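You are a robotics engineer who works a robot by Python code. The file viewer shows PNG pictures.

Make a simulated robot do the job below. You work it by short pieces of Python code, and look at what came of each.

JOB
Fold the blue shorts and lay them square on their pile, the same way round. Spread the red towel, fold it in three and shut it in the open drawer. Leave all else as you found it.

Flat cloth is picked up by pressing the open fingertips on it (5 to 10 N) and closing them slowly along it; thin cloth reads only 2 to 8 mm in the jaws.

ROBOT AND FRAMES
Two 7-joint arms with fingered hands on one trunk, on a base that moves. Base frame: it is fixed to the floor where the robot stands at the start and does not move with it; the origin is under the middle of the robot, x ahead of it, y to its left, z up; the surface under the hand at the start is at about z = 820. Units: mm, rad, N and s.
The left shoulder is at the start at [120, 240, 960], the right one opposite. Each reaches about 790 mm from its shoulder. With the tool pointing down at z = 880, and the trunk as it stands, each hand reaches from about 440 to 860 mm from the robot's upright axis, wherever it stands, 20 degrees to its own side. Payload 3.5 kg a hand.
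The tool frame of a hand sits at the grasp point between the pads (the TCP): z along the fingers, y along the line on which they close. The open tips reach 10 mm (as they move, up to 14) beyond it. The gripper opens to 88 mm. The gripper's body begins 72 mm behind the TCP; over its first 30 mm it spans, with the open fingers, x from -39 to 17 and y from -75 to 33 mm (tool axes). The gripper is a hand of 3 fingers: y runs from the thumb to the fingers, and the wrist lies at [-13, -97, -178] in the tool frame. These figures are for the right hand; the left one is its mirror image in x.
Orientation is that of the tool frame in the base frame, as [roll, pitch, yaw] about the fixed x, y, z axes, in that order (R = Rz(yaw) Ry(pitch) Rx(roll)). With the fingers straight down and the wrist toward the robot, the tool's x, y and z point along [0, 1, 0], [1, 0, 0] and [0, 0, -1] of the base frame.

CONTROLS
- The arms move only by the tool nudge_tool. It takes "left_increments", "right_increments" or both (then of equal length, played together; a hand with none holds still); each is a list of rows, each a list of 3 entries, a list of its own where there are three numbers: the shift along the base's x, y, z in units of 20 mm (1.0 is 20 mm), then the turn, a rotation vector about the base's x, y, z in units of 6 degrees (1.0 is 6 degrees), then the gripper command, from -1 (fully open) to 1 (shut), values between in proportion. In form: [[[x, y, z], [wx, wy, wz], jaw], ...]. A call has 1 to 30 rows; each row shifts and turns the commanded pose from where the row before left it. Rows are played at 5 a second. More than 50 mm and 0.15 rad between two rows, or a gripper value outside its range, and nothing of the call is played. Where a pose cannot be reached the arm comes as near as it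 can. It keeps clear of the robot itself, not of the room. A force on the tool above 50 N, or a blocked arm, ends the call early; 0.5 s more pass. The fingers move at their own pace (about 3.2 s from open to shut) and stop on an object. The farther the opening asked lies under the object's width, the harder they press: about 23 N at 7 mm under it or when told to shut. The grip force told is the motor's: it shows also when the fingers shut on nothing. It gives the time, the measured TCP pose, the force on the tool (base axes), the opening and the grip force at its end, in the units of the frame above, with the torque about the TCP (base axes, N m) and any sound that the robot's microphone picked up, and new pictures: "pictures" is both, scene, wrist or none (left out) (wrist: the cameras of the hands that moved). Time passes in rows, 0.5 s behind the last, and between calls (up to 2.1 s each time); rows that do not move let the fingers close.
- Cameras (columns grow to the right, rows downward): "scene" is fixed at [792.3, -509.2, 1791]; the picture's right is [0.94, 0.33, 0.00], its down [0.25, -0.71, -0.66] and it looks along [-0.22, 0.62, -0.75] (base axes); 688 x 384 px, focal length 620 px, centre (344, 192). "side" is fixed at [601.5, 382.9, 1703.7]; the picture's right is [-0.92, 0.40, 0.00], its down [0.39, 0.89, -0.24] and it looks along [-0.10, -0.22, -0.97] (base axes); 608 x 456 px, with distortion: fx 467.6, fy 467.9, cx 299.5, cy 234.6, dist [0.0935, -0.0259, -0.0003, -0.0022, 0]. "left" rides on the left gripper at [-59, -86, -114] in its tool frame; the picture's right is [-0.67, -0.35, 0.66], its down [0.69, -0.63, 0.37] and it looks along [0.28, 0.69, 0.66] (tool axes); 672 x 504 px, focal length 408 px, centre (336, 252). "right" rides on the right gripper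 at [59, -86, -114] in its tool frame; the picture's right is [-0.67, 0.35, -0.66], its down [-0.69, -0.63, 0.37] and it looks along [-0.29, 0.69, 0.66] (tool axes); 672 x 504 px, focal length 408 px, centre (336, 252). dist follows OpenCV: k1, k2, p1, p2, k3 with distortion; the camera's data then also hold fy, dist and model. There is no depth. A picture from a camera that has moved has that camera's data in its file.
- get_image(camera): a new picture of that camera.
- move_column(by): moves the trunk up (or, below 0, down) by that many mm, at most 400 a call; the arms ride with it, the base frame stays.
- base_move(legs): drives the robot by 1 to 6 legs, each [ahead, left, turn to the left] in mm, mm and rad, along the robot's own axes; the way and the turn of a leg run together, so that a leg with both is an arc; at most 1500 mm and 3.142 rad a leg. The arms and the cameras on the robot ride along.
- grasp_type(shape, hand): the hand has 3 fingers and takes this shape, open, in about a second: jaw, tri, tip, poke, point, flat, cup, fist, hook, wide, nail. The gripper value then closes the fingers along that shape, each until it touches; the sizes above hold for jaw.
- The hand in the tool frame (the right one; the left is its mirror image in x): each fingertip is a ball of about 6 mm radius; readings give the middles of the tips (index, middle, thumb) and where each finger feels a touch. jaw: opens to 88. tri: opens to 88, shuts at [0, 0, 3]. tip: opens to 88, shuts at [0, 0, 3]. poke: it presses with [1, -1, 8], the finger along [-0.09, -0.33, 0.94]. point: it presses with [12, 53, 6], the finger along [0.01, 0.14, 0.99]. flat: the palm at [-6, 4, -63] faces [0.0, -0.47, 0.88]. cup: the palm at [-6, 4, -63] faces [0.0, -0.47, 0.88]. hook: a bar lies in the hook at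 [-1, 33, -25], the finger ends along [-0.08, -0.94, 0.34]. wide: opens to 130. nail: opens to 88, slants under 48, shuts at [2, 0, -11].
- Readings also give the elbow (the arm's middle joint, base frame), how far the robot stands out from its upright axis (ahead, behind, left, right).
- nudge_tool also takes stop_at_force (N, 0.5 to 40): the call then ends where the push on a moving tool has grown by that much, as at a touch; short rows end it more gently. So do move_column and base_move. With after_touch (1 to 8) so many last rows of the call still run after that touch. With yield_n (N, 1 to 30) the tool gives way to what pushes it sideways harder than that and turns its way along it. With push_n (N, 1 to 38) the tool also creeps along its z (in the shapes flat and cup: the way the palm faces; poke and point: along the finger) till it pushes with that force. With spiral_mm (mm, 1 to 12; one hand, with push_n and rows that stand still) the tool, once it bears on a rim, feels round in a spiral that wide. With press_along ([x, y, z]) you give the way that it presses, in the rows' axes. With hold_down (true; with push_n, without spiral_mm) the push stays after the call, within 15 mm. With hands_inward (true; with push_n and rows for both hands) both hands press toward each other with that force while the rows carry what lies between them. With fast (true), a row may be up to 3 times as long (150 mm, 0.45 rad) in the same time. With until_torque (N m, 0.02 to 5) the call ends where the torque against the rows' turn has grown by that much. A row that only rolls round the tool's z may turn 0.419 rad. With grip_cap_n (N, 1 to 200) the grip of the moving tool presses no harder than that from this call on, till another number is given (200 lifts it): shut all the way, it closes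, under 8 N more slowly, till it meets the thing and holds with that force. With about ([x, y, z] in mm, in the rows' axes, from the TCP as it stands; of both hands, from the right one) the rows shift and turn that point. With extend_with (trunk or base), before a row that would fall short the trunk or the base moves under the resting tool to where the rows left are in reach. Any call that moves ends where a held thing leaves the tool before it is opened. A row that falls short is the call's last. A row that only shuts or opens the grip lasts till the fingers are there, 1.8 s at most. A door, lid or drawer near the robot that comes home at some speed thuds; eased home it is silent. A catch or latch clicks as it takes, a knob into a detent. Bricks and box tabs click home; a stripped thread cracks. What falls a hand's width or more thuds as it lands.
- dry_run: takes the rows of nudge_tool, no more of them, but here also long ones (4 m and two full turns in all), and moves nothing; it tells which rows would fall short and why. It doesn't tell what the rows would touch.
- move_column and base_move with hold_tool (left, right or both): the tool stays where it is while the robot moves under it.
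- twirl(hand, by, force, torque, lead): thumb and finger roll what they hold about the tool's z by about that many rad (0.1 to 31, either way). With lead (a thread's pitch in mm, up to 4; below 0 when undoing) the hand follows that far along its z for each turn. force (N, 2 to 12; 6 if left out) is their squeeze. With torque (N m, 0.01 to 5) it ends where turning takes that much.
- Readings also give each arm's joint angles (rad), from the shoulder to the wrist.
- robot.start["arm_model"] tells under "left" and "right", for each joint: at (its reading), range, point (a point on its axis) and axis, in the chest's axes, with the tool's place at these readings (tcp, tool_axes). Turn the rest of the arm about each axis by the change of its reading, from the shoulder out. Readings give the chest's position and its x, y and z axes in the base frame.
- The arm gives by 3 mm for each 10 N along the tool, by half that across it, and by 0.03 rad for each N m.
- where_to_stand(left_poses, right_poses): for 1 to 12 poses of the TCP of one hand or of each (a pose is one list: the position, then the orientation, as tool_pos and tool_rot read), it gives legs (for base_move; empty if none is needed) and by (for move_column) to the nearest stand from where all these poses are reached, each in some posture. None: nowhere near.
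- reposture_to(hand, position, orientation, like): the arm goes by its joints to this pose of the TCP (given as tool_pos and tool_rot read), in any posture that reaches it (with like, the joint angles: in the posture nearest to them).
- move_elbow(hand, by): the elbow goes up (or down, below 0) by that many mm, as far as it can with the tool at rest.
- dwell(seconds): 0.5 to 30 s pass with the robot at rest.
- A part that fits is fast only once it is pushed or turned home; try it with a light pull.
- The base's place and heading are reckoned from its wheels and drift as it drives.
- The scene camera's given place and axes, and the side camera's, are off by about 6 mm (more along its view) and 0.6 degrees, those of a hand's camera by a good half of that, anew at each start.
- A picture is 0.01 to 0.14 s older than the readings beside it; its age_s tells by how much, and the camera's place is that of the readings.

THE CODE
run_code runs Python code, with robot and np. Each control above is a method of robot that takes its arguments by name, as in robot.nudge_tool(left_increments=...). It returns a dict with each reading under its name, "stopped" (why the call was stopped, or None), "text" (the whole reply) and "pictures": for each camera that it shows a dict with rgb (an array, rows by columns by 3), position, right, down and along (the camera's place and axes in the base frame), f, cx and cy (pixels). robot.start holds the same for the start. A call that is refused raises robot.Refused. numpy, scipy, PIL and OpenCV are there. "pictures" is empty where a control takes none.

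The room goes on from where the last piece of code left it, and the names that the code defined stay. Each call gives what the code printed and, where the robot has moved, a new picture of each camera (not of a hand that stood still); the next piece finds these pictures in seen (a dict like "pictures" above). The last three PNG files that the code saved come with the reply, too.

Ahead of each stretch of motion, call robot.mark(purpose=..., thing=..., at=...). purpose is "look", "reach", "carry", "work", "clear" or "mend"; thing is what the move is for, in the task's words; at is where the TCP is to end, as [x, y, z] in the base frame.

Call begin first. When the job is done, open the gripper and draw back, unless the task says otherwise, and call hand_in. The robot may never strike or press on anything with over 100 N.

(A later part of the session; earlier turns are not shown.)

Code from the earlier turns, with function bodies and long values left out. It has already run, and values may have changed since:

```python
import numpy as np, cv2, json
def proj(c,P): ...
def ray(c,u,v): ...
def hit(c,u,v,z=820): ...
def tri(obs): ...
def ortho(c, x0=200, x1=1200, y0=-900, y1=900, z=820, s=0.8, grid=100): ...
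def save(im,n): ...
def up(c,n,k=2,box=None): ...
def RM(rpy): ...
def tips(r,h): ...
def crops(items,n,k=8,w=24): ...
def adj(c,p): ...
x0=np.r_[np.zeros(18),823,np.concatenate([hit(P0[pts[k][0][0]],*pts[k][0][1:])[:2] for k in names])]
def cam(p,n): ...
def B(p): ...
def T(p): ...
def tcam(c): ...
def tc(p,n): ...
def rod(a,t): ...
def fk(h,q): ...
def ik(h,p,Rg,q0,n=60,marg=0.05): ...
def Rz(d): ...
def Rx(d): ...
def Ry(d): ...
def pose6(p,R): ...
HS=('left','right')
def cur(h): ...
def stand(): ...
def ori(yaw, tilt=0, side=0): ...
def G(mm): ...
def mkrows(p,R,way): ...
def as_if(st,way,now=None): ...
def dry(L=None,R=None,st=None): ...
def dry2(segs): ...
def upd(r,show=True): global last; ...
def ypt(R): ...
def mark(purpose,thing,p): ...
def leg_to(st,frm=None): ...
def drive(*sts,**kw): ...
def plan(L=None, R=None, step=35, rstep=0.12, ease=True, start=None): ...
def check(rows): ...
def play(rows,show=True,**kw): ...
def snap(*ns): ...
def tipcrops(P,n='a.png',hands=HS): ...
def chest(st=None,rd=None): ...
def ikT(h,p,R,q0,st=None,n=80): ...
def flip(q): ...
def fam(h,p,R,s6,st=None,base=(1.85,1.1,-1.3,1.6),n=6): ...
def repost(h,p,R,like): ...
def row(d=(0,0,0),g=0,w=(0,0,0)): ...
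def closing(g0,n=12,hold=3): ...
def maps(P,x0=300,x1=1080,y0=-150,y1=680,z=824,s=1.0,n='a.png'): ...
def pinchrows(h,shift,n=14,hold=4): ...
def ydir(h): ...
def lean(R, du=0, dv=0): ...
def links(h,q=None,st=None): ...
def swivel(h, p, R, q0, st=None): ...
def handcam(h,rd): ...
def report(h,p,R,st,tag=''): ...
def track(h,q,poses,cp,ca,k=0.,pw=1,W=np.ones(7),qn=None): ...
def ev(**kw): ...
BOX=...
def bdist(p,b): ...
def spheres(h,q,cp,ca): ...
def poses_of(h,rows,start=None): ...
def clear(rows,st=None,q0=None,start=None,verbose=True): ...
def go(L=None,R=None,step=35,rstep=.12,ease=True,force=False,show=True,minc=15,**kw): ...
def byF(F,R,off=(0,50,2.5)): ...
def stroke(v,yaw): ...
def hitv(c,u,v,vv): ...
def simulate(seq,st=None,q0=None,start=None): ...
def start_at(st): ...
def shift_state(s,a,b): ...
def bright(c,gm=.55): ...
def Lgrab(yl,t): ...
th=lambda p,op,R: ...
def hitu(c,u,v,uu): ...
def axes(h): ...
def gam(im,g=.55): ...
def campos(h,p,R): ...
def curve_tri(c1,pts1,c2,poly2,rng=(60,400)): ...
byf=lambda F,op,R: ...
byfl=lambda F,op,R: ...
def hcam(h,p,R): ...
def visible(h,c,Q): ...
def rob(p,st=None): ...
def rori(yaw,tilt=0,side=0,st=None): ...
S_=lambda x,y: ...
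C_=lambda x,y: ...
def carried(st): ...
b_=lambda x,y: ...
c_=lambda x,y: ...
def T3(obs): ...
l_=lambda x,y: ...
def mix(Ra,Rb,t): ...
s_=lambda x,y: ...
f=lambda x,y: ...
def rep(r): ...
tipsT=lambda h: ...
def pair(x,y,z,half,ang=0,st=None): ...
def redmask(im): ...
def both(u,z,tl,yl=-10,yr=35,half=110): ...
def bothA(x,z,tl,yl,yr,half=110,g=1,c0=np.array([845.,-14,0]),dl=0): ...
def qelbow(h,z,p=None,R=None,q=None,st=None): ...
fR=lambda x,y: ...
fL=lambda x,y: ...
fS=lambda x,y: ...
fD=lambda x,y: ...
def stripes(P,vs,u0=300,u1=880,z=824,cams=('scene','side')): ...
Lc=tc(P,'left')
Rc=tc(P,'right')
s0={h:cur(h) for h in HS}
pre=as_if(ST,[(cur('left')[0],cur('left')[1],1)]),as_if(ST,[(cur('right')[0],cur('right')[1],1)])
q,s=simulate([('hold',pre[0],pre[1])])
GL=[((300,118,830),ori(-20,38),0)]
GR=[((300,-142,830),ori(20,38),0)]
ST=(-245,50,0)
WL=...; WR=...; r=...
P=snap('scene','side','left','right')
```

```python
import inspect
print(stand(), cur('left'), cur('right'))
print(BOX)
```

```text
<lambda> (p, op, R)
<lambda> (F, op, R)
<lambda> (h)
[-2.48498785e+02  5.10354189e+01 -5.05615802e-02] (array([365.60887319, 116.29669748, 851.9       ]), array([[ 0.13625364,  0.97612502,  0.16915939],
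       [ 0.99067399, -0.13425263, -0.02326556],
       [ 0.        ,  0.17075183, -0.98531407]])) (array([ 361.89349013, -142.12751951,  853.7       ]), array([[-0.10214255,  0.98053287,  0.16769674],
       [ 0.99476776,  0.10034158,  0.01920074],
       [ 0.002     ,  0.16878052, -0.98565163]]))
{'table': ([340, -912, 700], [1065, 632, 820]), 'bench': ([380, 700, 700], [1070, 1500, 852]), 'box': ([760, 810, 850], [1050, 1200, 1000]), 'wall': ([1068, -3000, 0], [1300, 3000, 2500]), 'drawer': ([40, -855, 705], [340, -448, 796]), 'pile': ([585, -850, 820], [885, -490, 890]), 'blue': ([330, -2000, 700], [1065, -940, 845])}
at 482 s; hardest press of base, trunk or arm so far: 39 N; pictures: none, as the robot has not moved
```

```python
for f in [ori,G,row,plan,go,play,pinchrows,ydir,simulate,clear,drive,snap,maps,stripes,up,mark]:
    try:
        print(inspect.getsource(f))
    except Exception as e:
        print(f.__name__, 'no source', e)
P=snap('scene','side','left','right')
print(type(P), list(P.keys()) if isinstance(P,dict) else None)
```

```text
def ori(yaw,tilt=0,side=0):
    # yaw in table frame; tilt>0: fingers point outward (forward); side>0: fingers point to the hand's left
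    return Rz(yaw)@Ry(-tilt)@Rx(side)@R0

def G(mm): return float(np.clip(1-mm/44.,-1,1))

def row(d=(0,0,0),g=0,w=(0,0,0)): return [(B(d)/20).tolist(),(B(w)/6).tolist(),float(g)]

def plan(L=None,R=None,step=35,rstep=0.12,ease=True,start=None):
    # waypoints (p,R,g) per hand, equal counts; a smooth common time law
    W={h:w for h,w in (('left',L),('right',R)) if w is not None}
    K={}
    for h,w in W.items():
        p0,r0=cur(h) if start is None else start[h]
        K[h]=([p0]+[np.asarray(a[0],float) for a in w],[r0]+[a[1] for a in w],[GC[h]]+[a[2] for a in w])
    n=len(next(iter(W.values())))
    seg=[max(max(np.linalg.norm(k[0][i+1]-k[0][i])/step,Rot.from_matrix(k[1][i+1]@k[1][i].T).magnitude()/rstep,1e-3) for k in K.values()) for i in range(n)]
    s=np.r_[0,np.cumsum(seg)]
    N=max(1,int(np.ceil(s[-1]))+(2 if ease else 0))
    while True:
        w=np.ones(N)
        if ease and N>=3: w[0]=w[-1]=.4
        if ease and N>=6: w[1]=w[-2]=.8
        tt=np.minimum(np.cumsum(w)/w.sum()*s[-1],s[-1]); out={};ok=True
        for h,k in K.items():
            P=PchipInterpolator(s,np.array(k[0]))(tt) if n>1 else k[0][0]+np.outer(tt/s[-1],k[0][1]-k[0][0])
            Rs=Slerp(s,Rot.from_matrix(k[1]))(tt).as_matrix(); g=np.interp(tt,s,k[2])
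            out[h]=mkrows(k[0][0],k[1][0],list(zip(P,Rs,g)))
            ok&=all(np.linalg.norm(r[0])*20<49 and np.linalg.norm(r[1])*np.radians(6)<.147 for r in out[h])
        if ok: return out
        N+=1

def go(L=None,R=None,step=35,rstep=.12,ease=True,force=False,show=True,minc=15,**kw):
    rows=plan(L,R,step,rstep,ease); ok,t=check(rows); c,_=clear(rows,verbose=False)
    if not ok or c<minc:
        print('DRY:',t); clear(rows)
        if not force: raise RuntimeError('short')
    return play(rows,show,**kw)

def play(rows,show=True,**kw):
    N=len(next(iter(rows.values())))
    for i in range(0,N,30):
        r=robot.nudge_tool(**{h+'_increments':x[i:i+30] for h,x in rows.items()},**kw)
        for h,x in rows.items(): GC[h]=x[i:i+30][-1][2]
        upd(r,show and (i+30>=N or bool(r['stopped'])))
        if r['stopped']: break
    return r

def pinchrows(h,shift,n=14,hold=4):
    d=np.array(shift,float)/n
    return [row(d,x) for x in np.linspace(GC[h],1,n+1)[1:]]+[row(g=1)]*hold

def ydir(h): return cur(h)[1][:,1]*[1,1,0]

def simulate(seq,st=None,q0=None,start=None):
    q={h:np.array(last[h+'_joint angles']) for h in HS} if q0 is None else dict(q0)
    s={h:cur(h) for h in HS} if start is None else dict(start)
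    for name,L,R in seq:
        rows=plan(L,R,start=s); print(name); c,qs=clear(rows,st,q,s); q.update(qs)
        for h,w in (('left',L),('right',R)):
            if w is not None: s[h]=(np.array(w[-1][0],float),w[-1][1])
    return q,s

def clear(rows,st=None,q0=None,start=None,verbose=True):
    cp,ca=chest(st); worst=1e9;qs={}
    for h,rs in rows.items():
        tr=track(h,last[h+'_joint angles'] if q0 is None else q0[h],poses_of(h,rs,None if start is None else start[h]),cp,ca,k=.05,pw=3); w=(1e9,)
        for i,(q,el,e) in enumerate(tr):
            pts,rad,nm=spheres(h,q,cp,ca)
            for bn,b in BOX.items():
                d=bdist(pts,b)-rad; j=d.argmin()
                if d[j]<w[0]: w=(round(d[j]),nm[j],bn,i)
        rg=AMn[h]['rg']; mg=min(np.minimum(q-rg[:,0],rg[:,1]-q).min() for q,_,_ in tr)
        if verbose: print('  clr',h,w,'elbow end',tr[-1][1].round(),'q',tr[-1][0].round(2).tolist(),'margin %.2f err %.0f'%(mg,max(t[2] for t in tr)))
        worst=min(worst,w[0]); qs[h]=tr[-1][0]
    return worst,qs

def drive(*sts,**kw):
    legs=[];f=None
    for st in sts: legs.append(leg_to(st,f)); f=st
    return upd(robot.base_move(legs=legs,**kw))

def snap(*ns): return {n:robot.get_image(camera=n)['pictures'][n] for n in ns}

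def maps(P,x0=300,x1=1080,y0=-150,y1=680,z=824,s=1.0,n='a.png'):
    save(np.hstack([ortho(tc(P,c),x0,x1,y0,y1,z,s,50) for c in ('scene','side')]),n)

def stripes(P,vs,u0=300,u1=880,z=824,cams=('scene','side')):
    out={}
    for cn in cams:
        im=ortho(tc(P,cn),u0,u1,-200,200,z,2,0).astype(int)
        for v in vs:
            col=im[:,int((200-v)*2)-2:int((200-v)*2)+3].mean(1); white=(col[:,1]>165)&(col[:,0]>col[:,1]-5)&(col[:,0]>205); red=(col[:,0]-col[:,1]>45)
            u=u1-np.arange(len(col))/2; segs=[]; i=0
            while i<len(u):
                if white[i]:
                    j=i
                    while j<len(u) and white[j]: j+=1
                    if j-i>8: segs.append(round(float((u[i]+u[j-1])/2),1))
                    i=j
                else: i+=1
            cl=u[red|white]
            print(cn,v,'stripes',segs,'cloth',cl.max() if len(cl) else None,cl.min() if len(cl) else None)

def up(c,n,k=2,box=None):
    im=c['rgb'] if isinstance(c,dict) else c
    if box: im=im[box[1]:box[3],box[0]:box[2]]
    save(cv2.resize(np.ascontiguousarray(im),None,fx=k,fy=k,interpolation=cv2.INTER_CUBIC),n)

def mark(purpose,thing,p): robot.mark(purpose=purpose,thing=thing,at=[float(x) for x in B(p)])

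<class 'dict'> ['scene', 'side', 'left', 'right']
at 482 s; hardest press of base, trunk or arm so far: 39 N; pictures: none, as the robot has not moved
```

```python
maps(P,280,600,-230,230,824,2.0,'a.png')
up(P['right'],'b.png',1.5)
up(P['left'],'c.png',1.5)
print(tipsT('left'),tipsT('right'))
```

```text
[[372.8667956  109.84763509 849.84764607]
 [373.1617987  123.93885476 849.87003736]
 [361.51400075 112.72129449 849.65756536]] [[ 368.49985505 -135.91785816  852.51002169]
 [ 371.61029792 -150.27516072  852.45517506]
 [ 354.57297915 -141.66610682  850.33292155]]
at 482 s; hardest press of base, trunk or arm so far: 39 N; pictures: a.png, b.png, c.png
```

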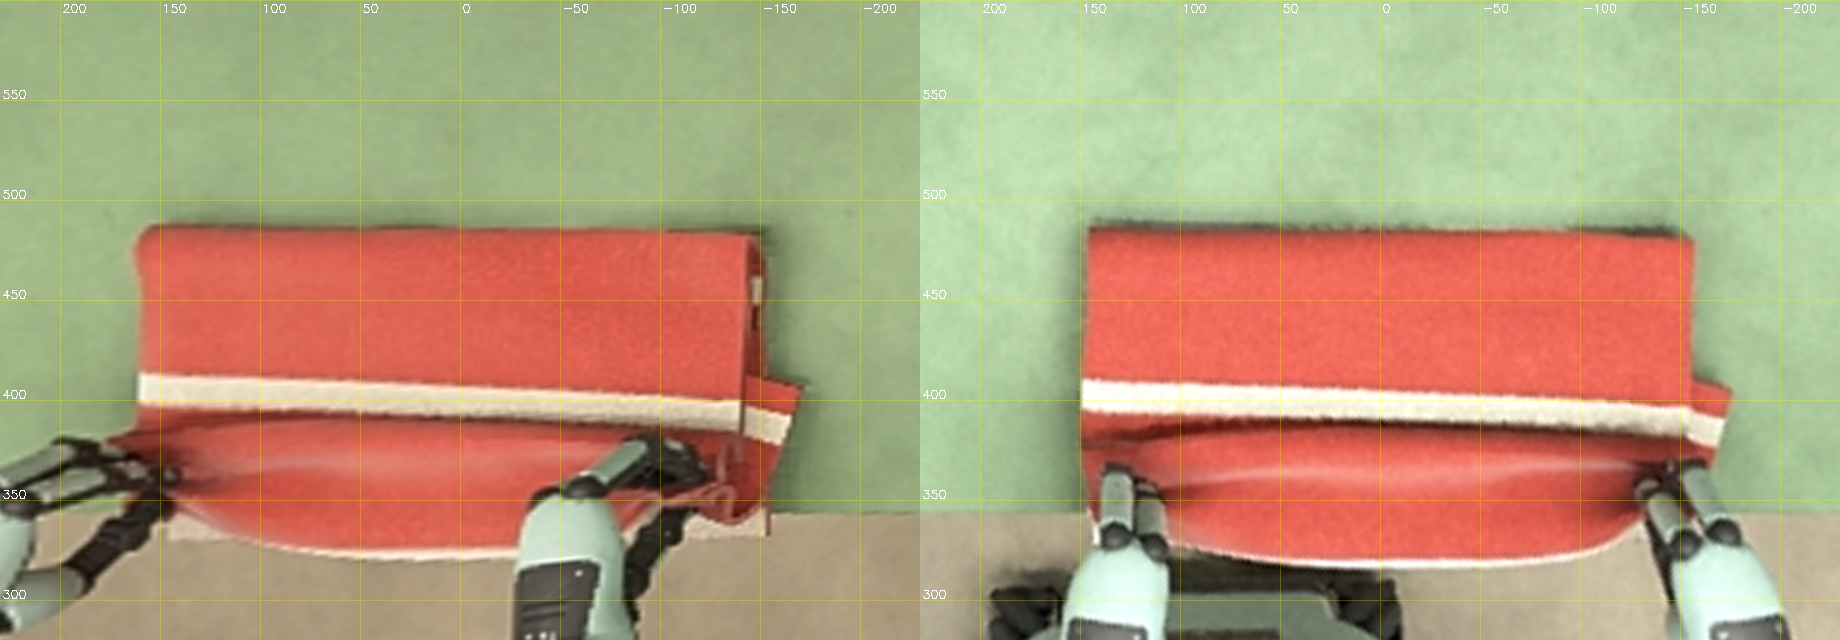

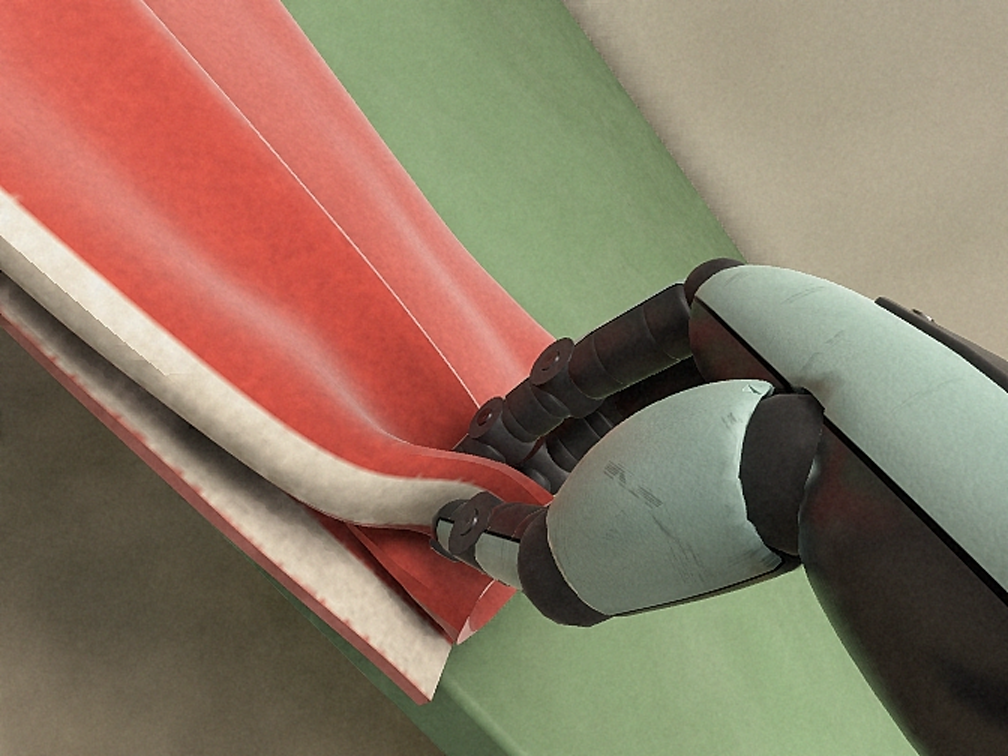

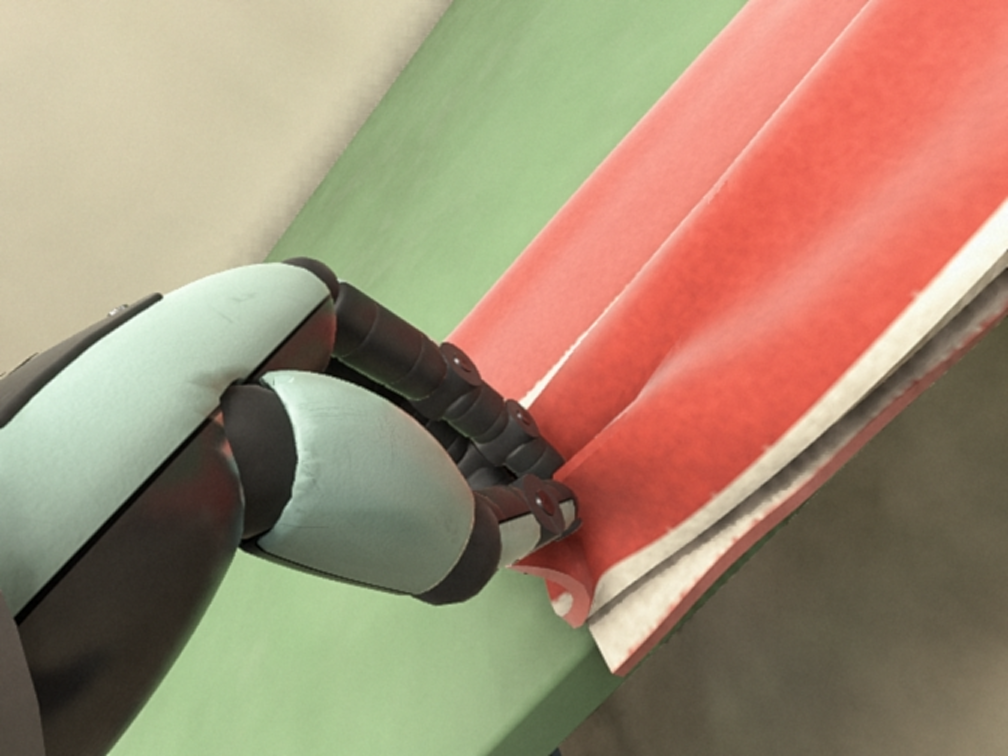

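```python
c=tc(P,'scene')
pp=proj(c,np.array([[362,-142,850],[490,-150,820],[320,-150,820],[320,150,820],[490,150,820]],float)); print(pp)
x0,y0=int(pp[0][0])-50,int(pp[0][1])-45
up(P['scene'],'a.png',9,(x0,y0,x0+140,y0+90))
up(P['right'],'b.png',4,(180,260,420,490))
up(P['left'],'c.png',4,(280,240,520,470))
```

```text
(array([[228.46525888, 275.15473247],
       [300.64233511, 285.77054843],
       [207.40813722, 288.66336477],
       [223.07700149, 168.59445995],
       [302.50626001, 166.38538437]]), array([1114.07371222, 1133.64001849, 1130.79912527, 1327.26725867,
       1330.10815189]))
Traceback (most recent call last):
  File "code227", line 3, in <module>
    x0,y0=int(pp[0][0])-50,int(pp[0][1])-45
          ~~~^^^^^^^^^^
TypeError: only length-1 arrays can be converted to Python scalars
at 482 s; hardest press of base, trunk or arm so far: 39 N; pictures: none, as the robot has not moved
```

```python
up(P['scene'],'a.png',10,(185,235,325,315))
up(P['right'],'b.png',4,(180,260,420,490))
up(P['left'],'c.png',4,(280,240,520,470))
```

```text
at 482 s; hardest press of base, trunk or arm so far: 39 N; pictures: a.png, b.png, c.png
```

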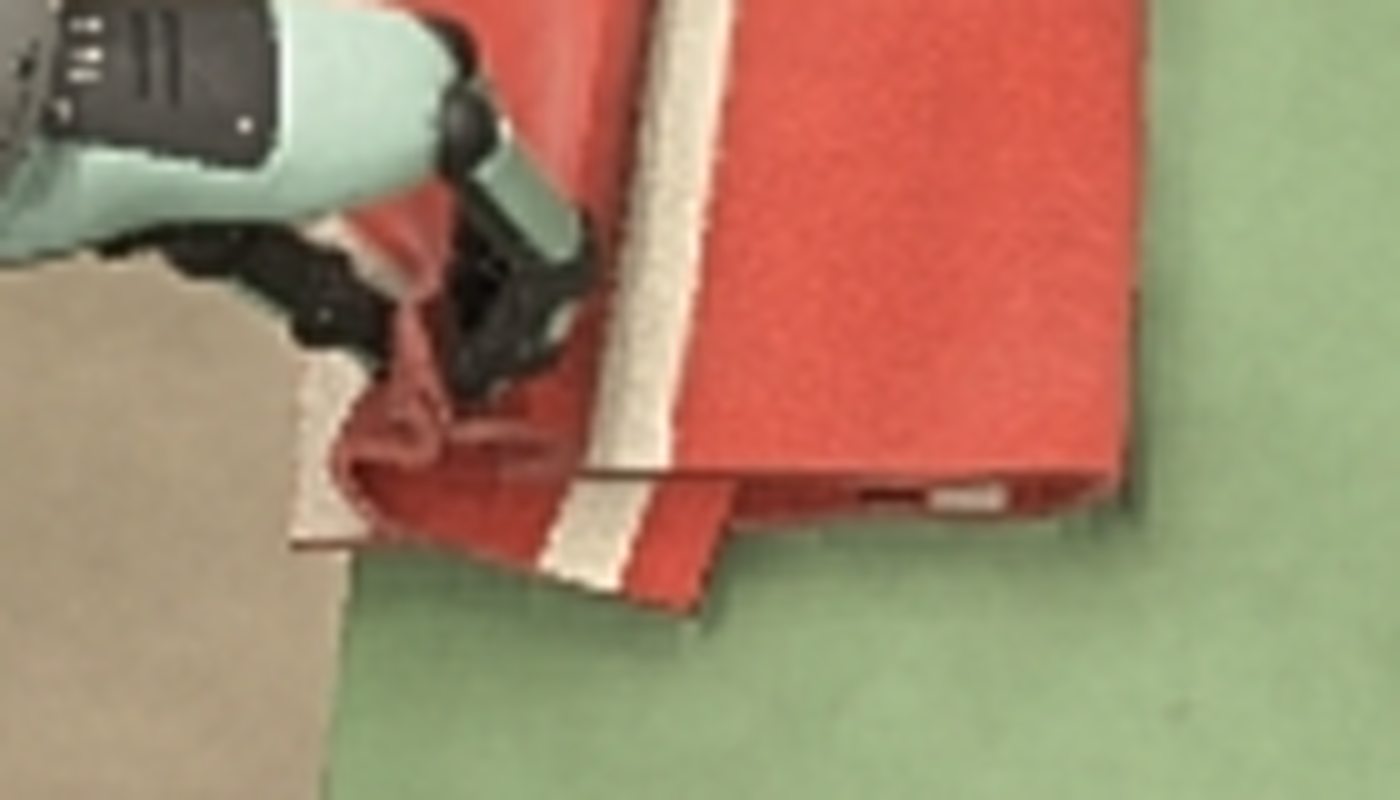

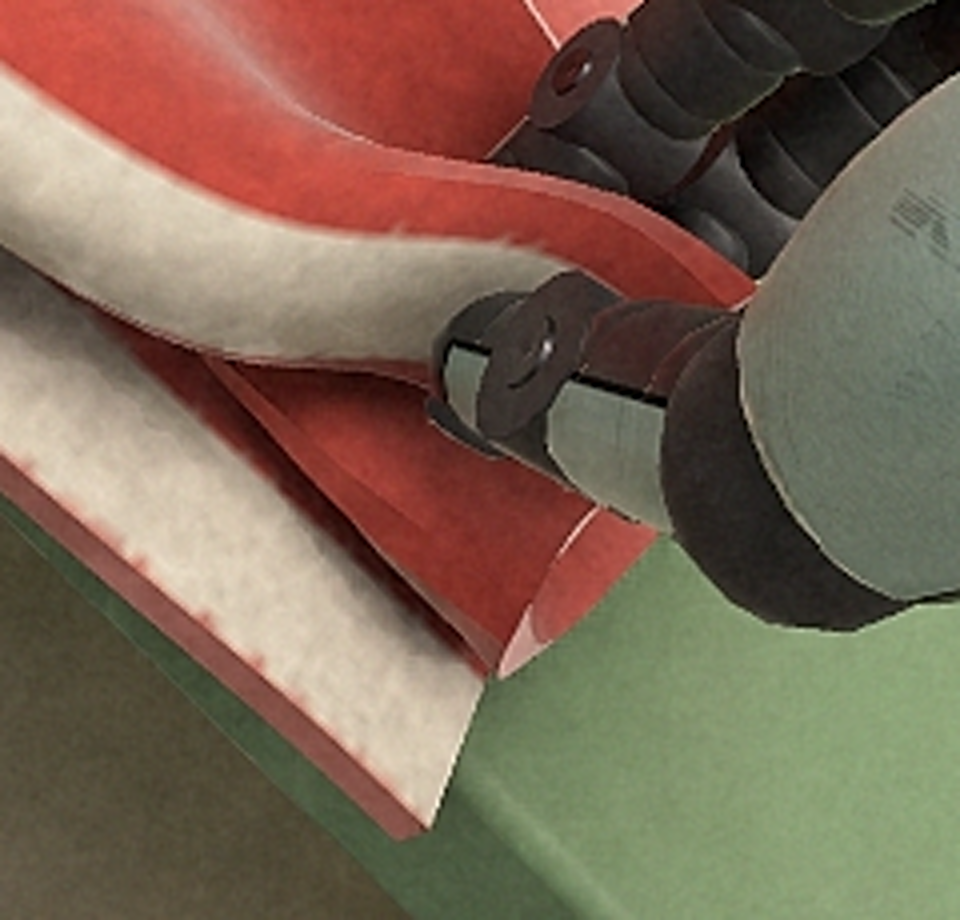

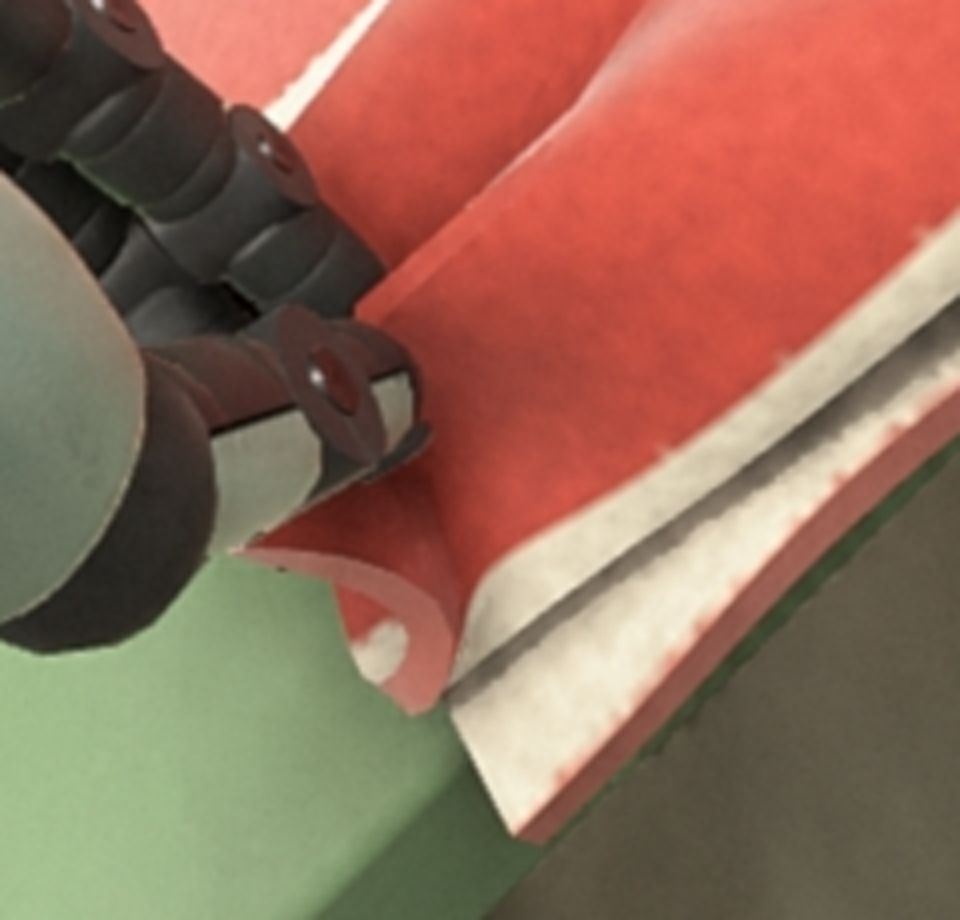

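```python
vL,vR=116.3,-142.1
def both(path,tl=None,dl=0):
    L=[];R=[]
    for i,(u,z,t) in enumerate(path):
        L.append(([u+dl,vL,z],ori(-8,t),1)); R.append(([u,vR,z],ori(6,t),1))
    return L,R
path=[(395,920,10),(465,982,12),(515,990,14),(522,958,14),(478,930,10),(420,880,5),(388,848,0)]
L,R=both(path,dl=4)
q,s=simulate([('loop',L,R)])
print(check(plan(L,R,step=25)))
```

```text
loop
  clr left (112, 'cuff', 'table', 14) elbow end [ 158.  392. 1002.] q [1.66, 0.82, -1.12, 1.64, 1.43, -1.58, 1.54] margin 0.64 err 0
  clr right (113, 'cuff', 'table', 14) elbow end [ 108. -380.  980.] q [1.42, 1.08, -0.87, 1.77, 1.45, -1.57, 1.34] margin 0.52 err 0
(True, 'every row is in reach')
at 482 s; hardest press of base, trunk or arm so far: 39 N; pictures: scene, side
```

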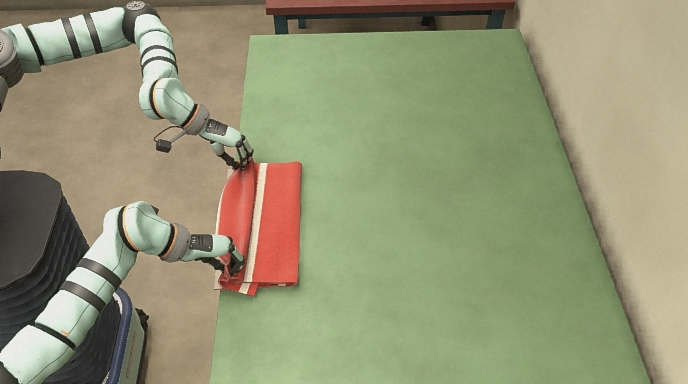

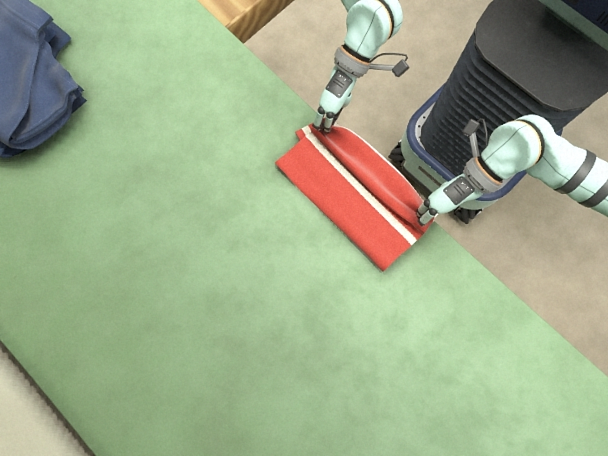

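```python
mark('mend','red towel',[490,-13,995])
L,R=both([(395,920,10),(450,978,12),(490,995,13)],dl=4)
r=go(L,R,step=25)
P=snap('scene','side','left','right')
up(P['scene'],'a.png',6,(170,90,380,320))
up(P['right'],'b.png',1.5)
up(P['left'],'c.png',1.5)
```

```text
t 484.3 stopped: None stand [-2.486e+02  5.110e+01 -1.000e-01] chest [-188.1, -21.9, 1017.2]
   left [494.3 116.1 995.1] z [ 0.22 -0.03 -0.97] y [ 0.96 -0.14  0.23] F [ 0.3  1.  -2.4] gap 1.8 grip 22.9 q [1.89, 0.72, -1.02, 1.21, 1.38, -1.46, 1.21]
   right [ 490.3 -141.7  994.9] z [ 0.23  0.02 -0.97] y [0.97 0.11 0.23] F [-0.2  1.2 -1.3] gap 3.1 grip 22.5 q [1.7, 0.95, -0.79, 1.36, 1.4, -1.5, 1.06]
at 485 s; hardest press of base, trunk or arm so far: 39 N; pictures: scene, right, left, side, a.png, b.png, c.png
```

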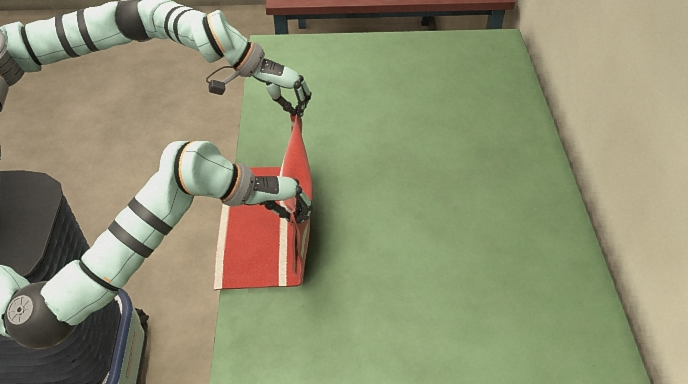

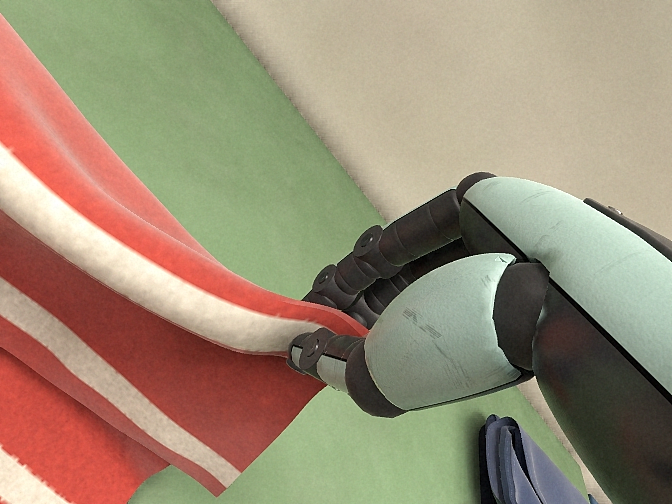

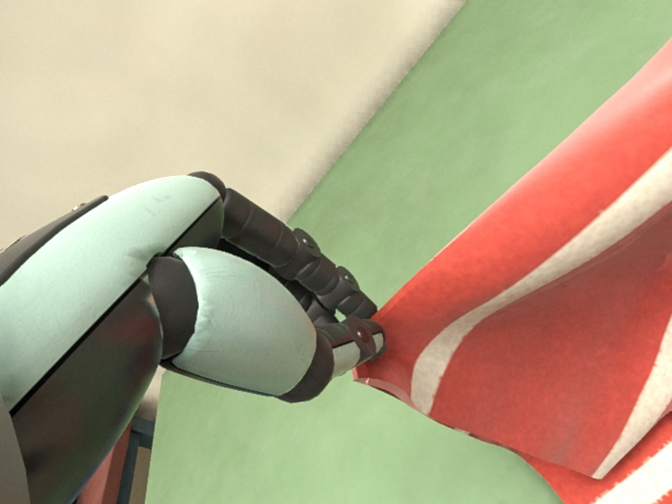

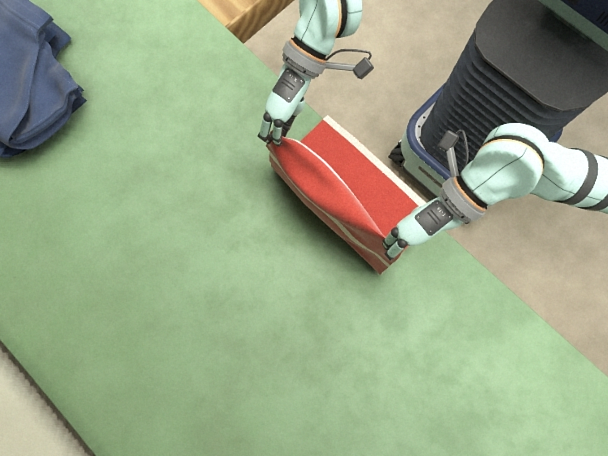

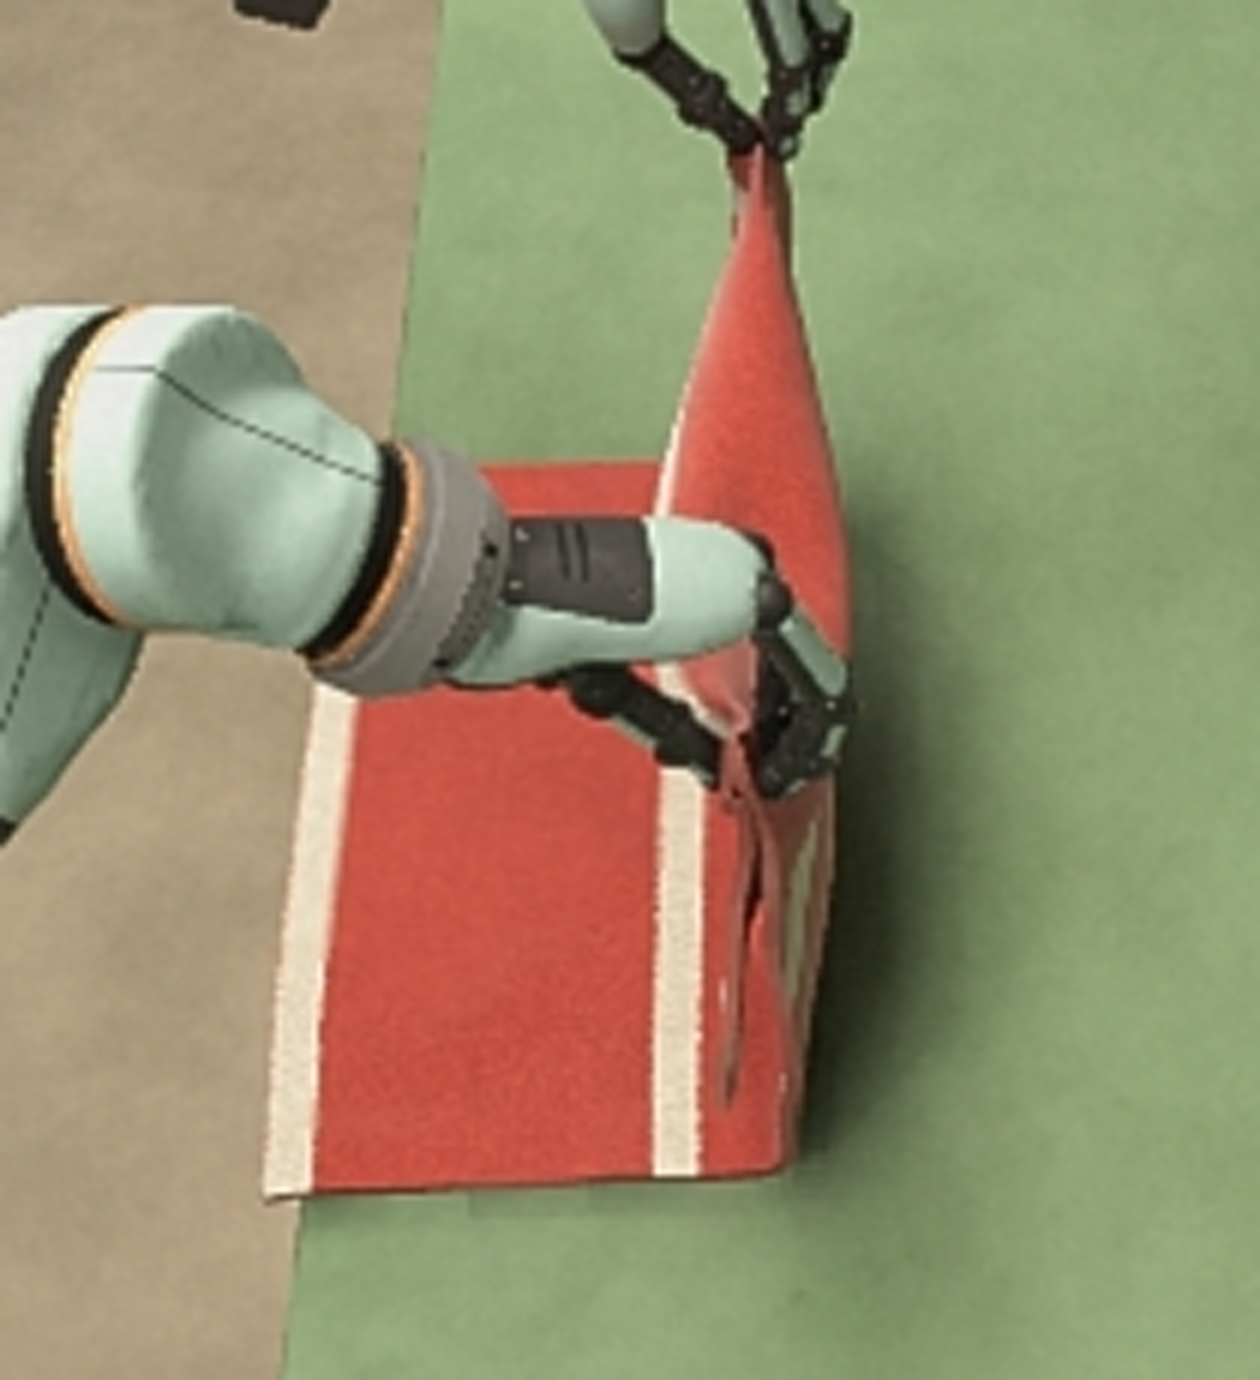

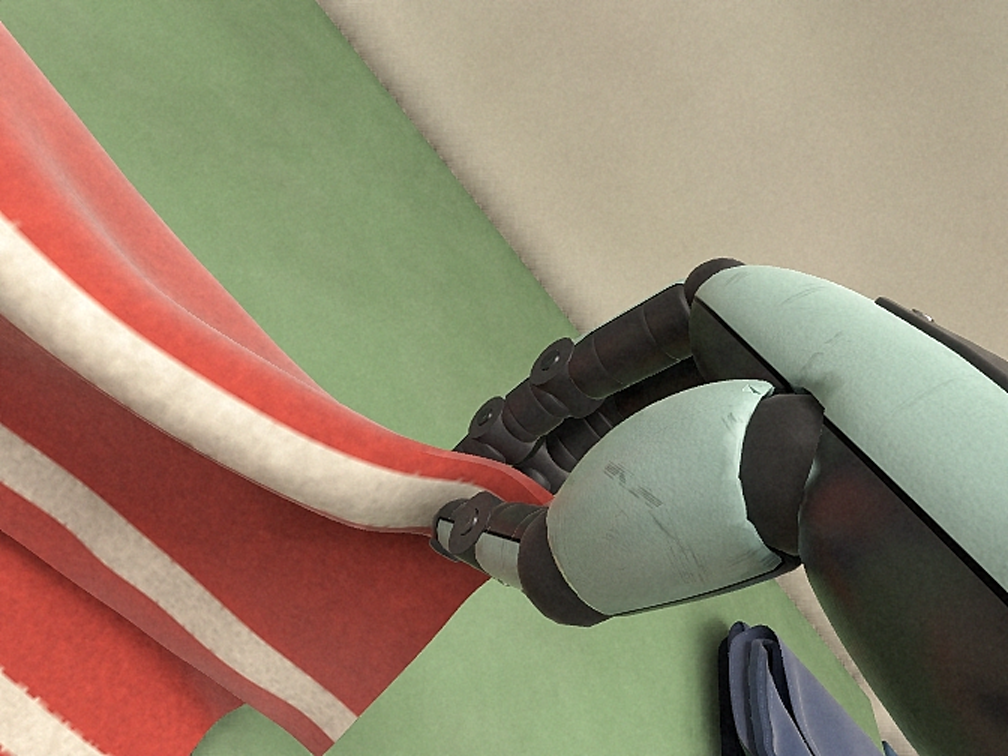

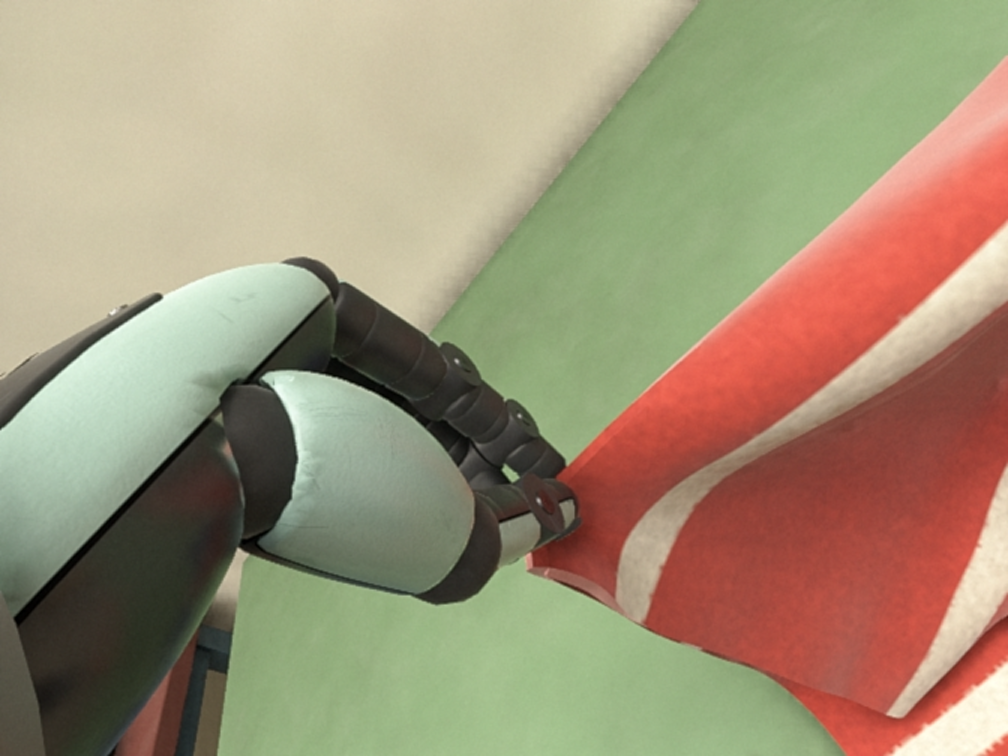

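```python
mark('mend','red towel',[390,-13,846])
L,R=both([(520,985,14),(524,956,14),(478,930,10),(420,880,5),(388,845,0)],dl=4)
r=go(L,R,step=22)
P=snap('scene','side','left','right')
up(P['scene'],'a.png',7,(190,130,350,315))
maps(P,280,600,-230,230,824,2.0,'b.png')
up(P['right'],'c.png',1.5)
```

```text
t 486.4 stopped: stopped in row 2 (left hand): the held thing left the tool; the commanded pose is now the measured one stand [-2.485e+02  5.100e+01 -1.000e-01] chest [-187.5, -21.5, 1017.0]
   left [514.9 116.2 990.1] z [ 0.23 -0.04 -0.97] y [ 0.96 -0.13  0.23] F [-1.2 -1.4 -1.1] gap 0.0 grip 22.9 q [1.9, 0.67, -1.01, 1.09, 1.35, -1.4, 1.12]
   right [ 510.6 -141.4  989.6] z [ 0.23  0.03 -0.97] y [0.97 0.11 0.24] F [ 0.3  0.6 -0.5] gap 3.0 grip 23.5 q [1.7, 0.9, -0.79, 1.25, 1.38, -1.44, 0.98]
  > stopped in row 2 (left hand): the held thing left the tool; the commanded pose is now the measured one
at 487 s; hardest press of base, trunk or arm so far: 39 N; pictures: scene, right, left, side, a.png, b.png, c.png
```

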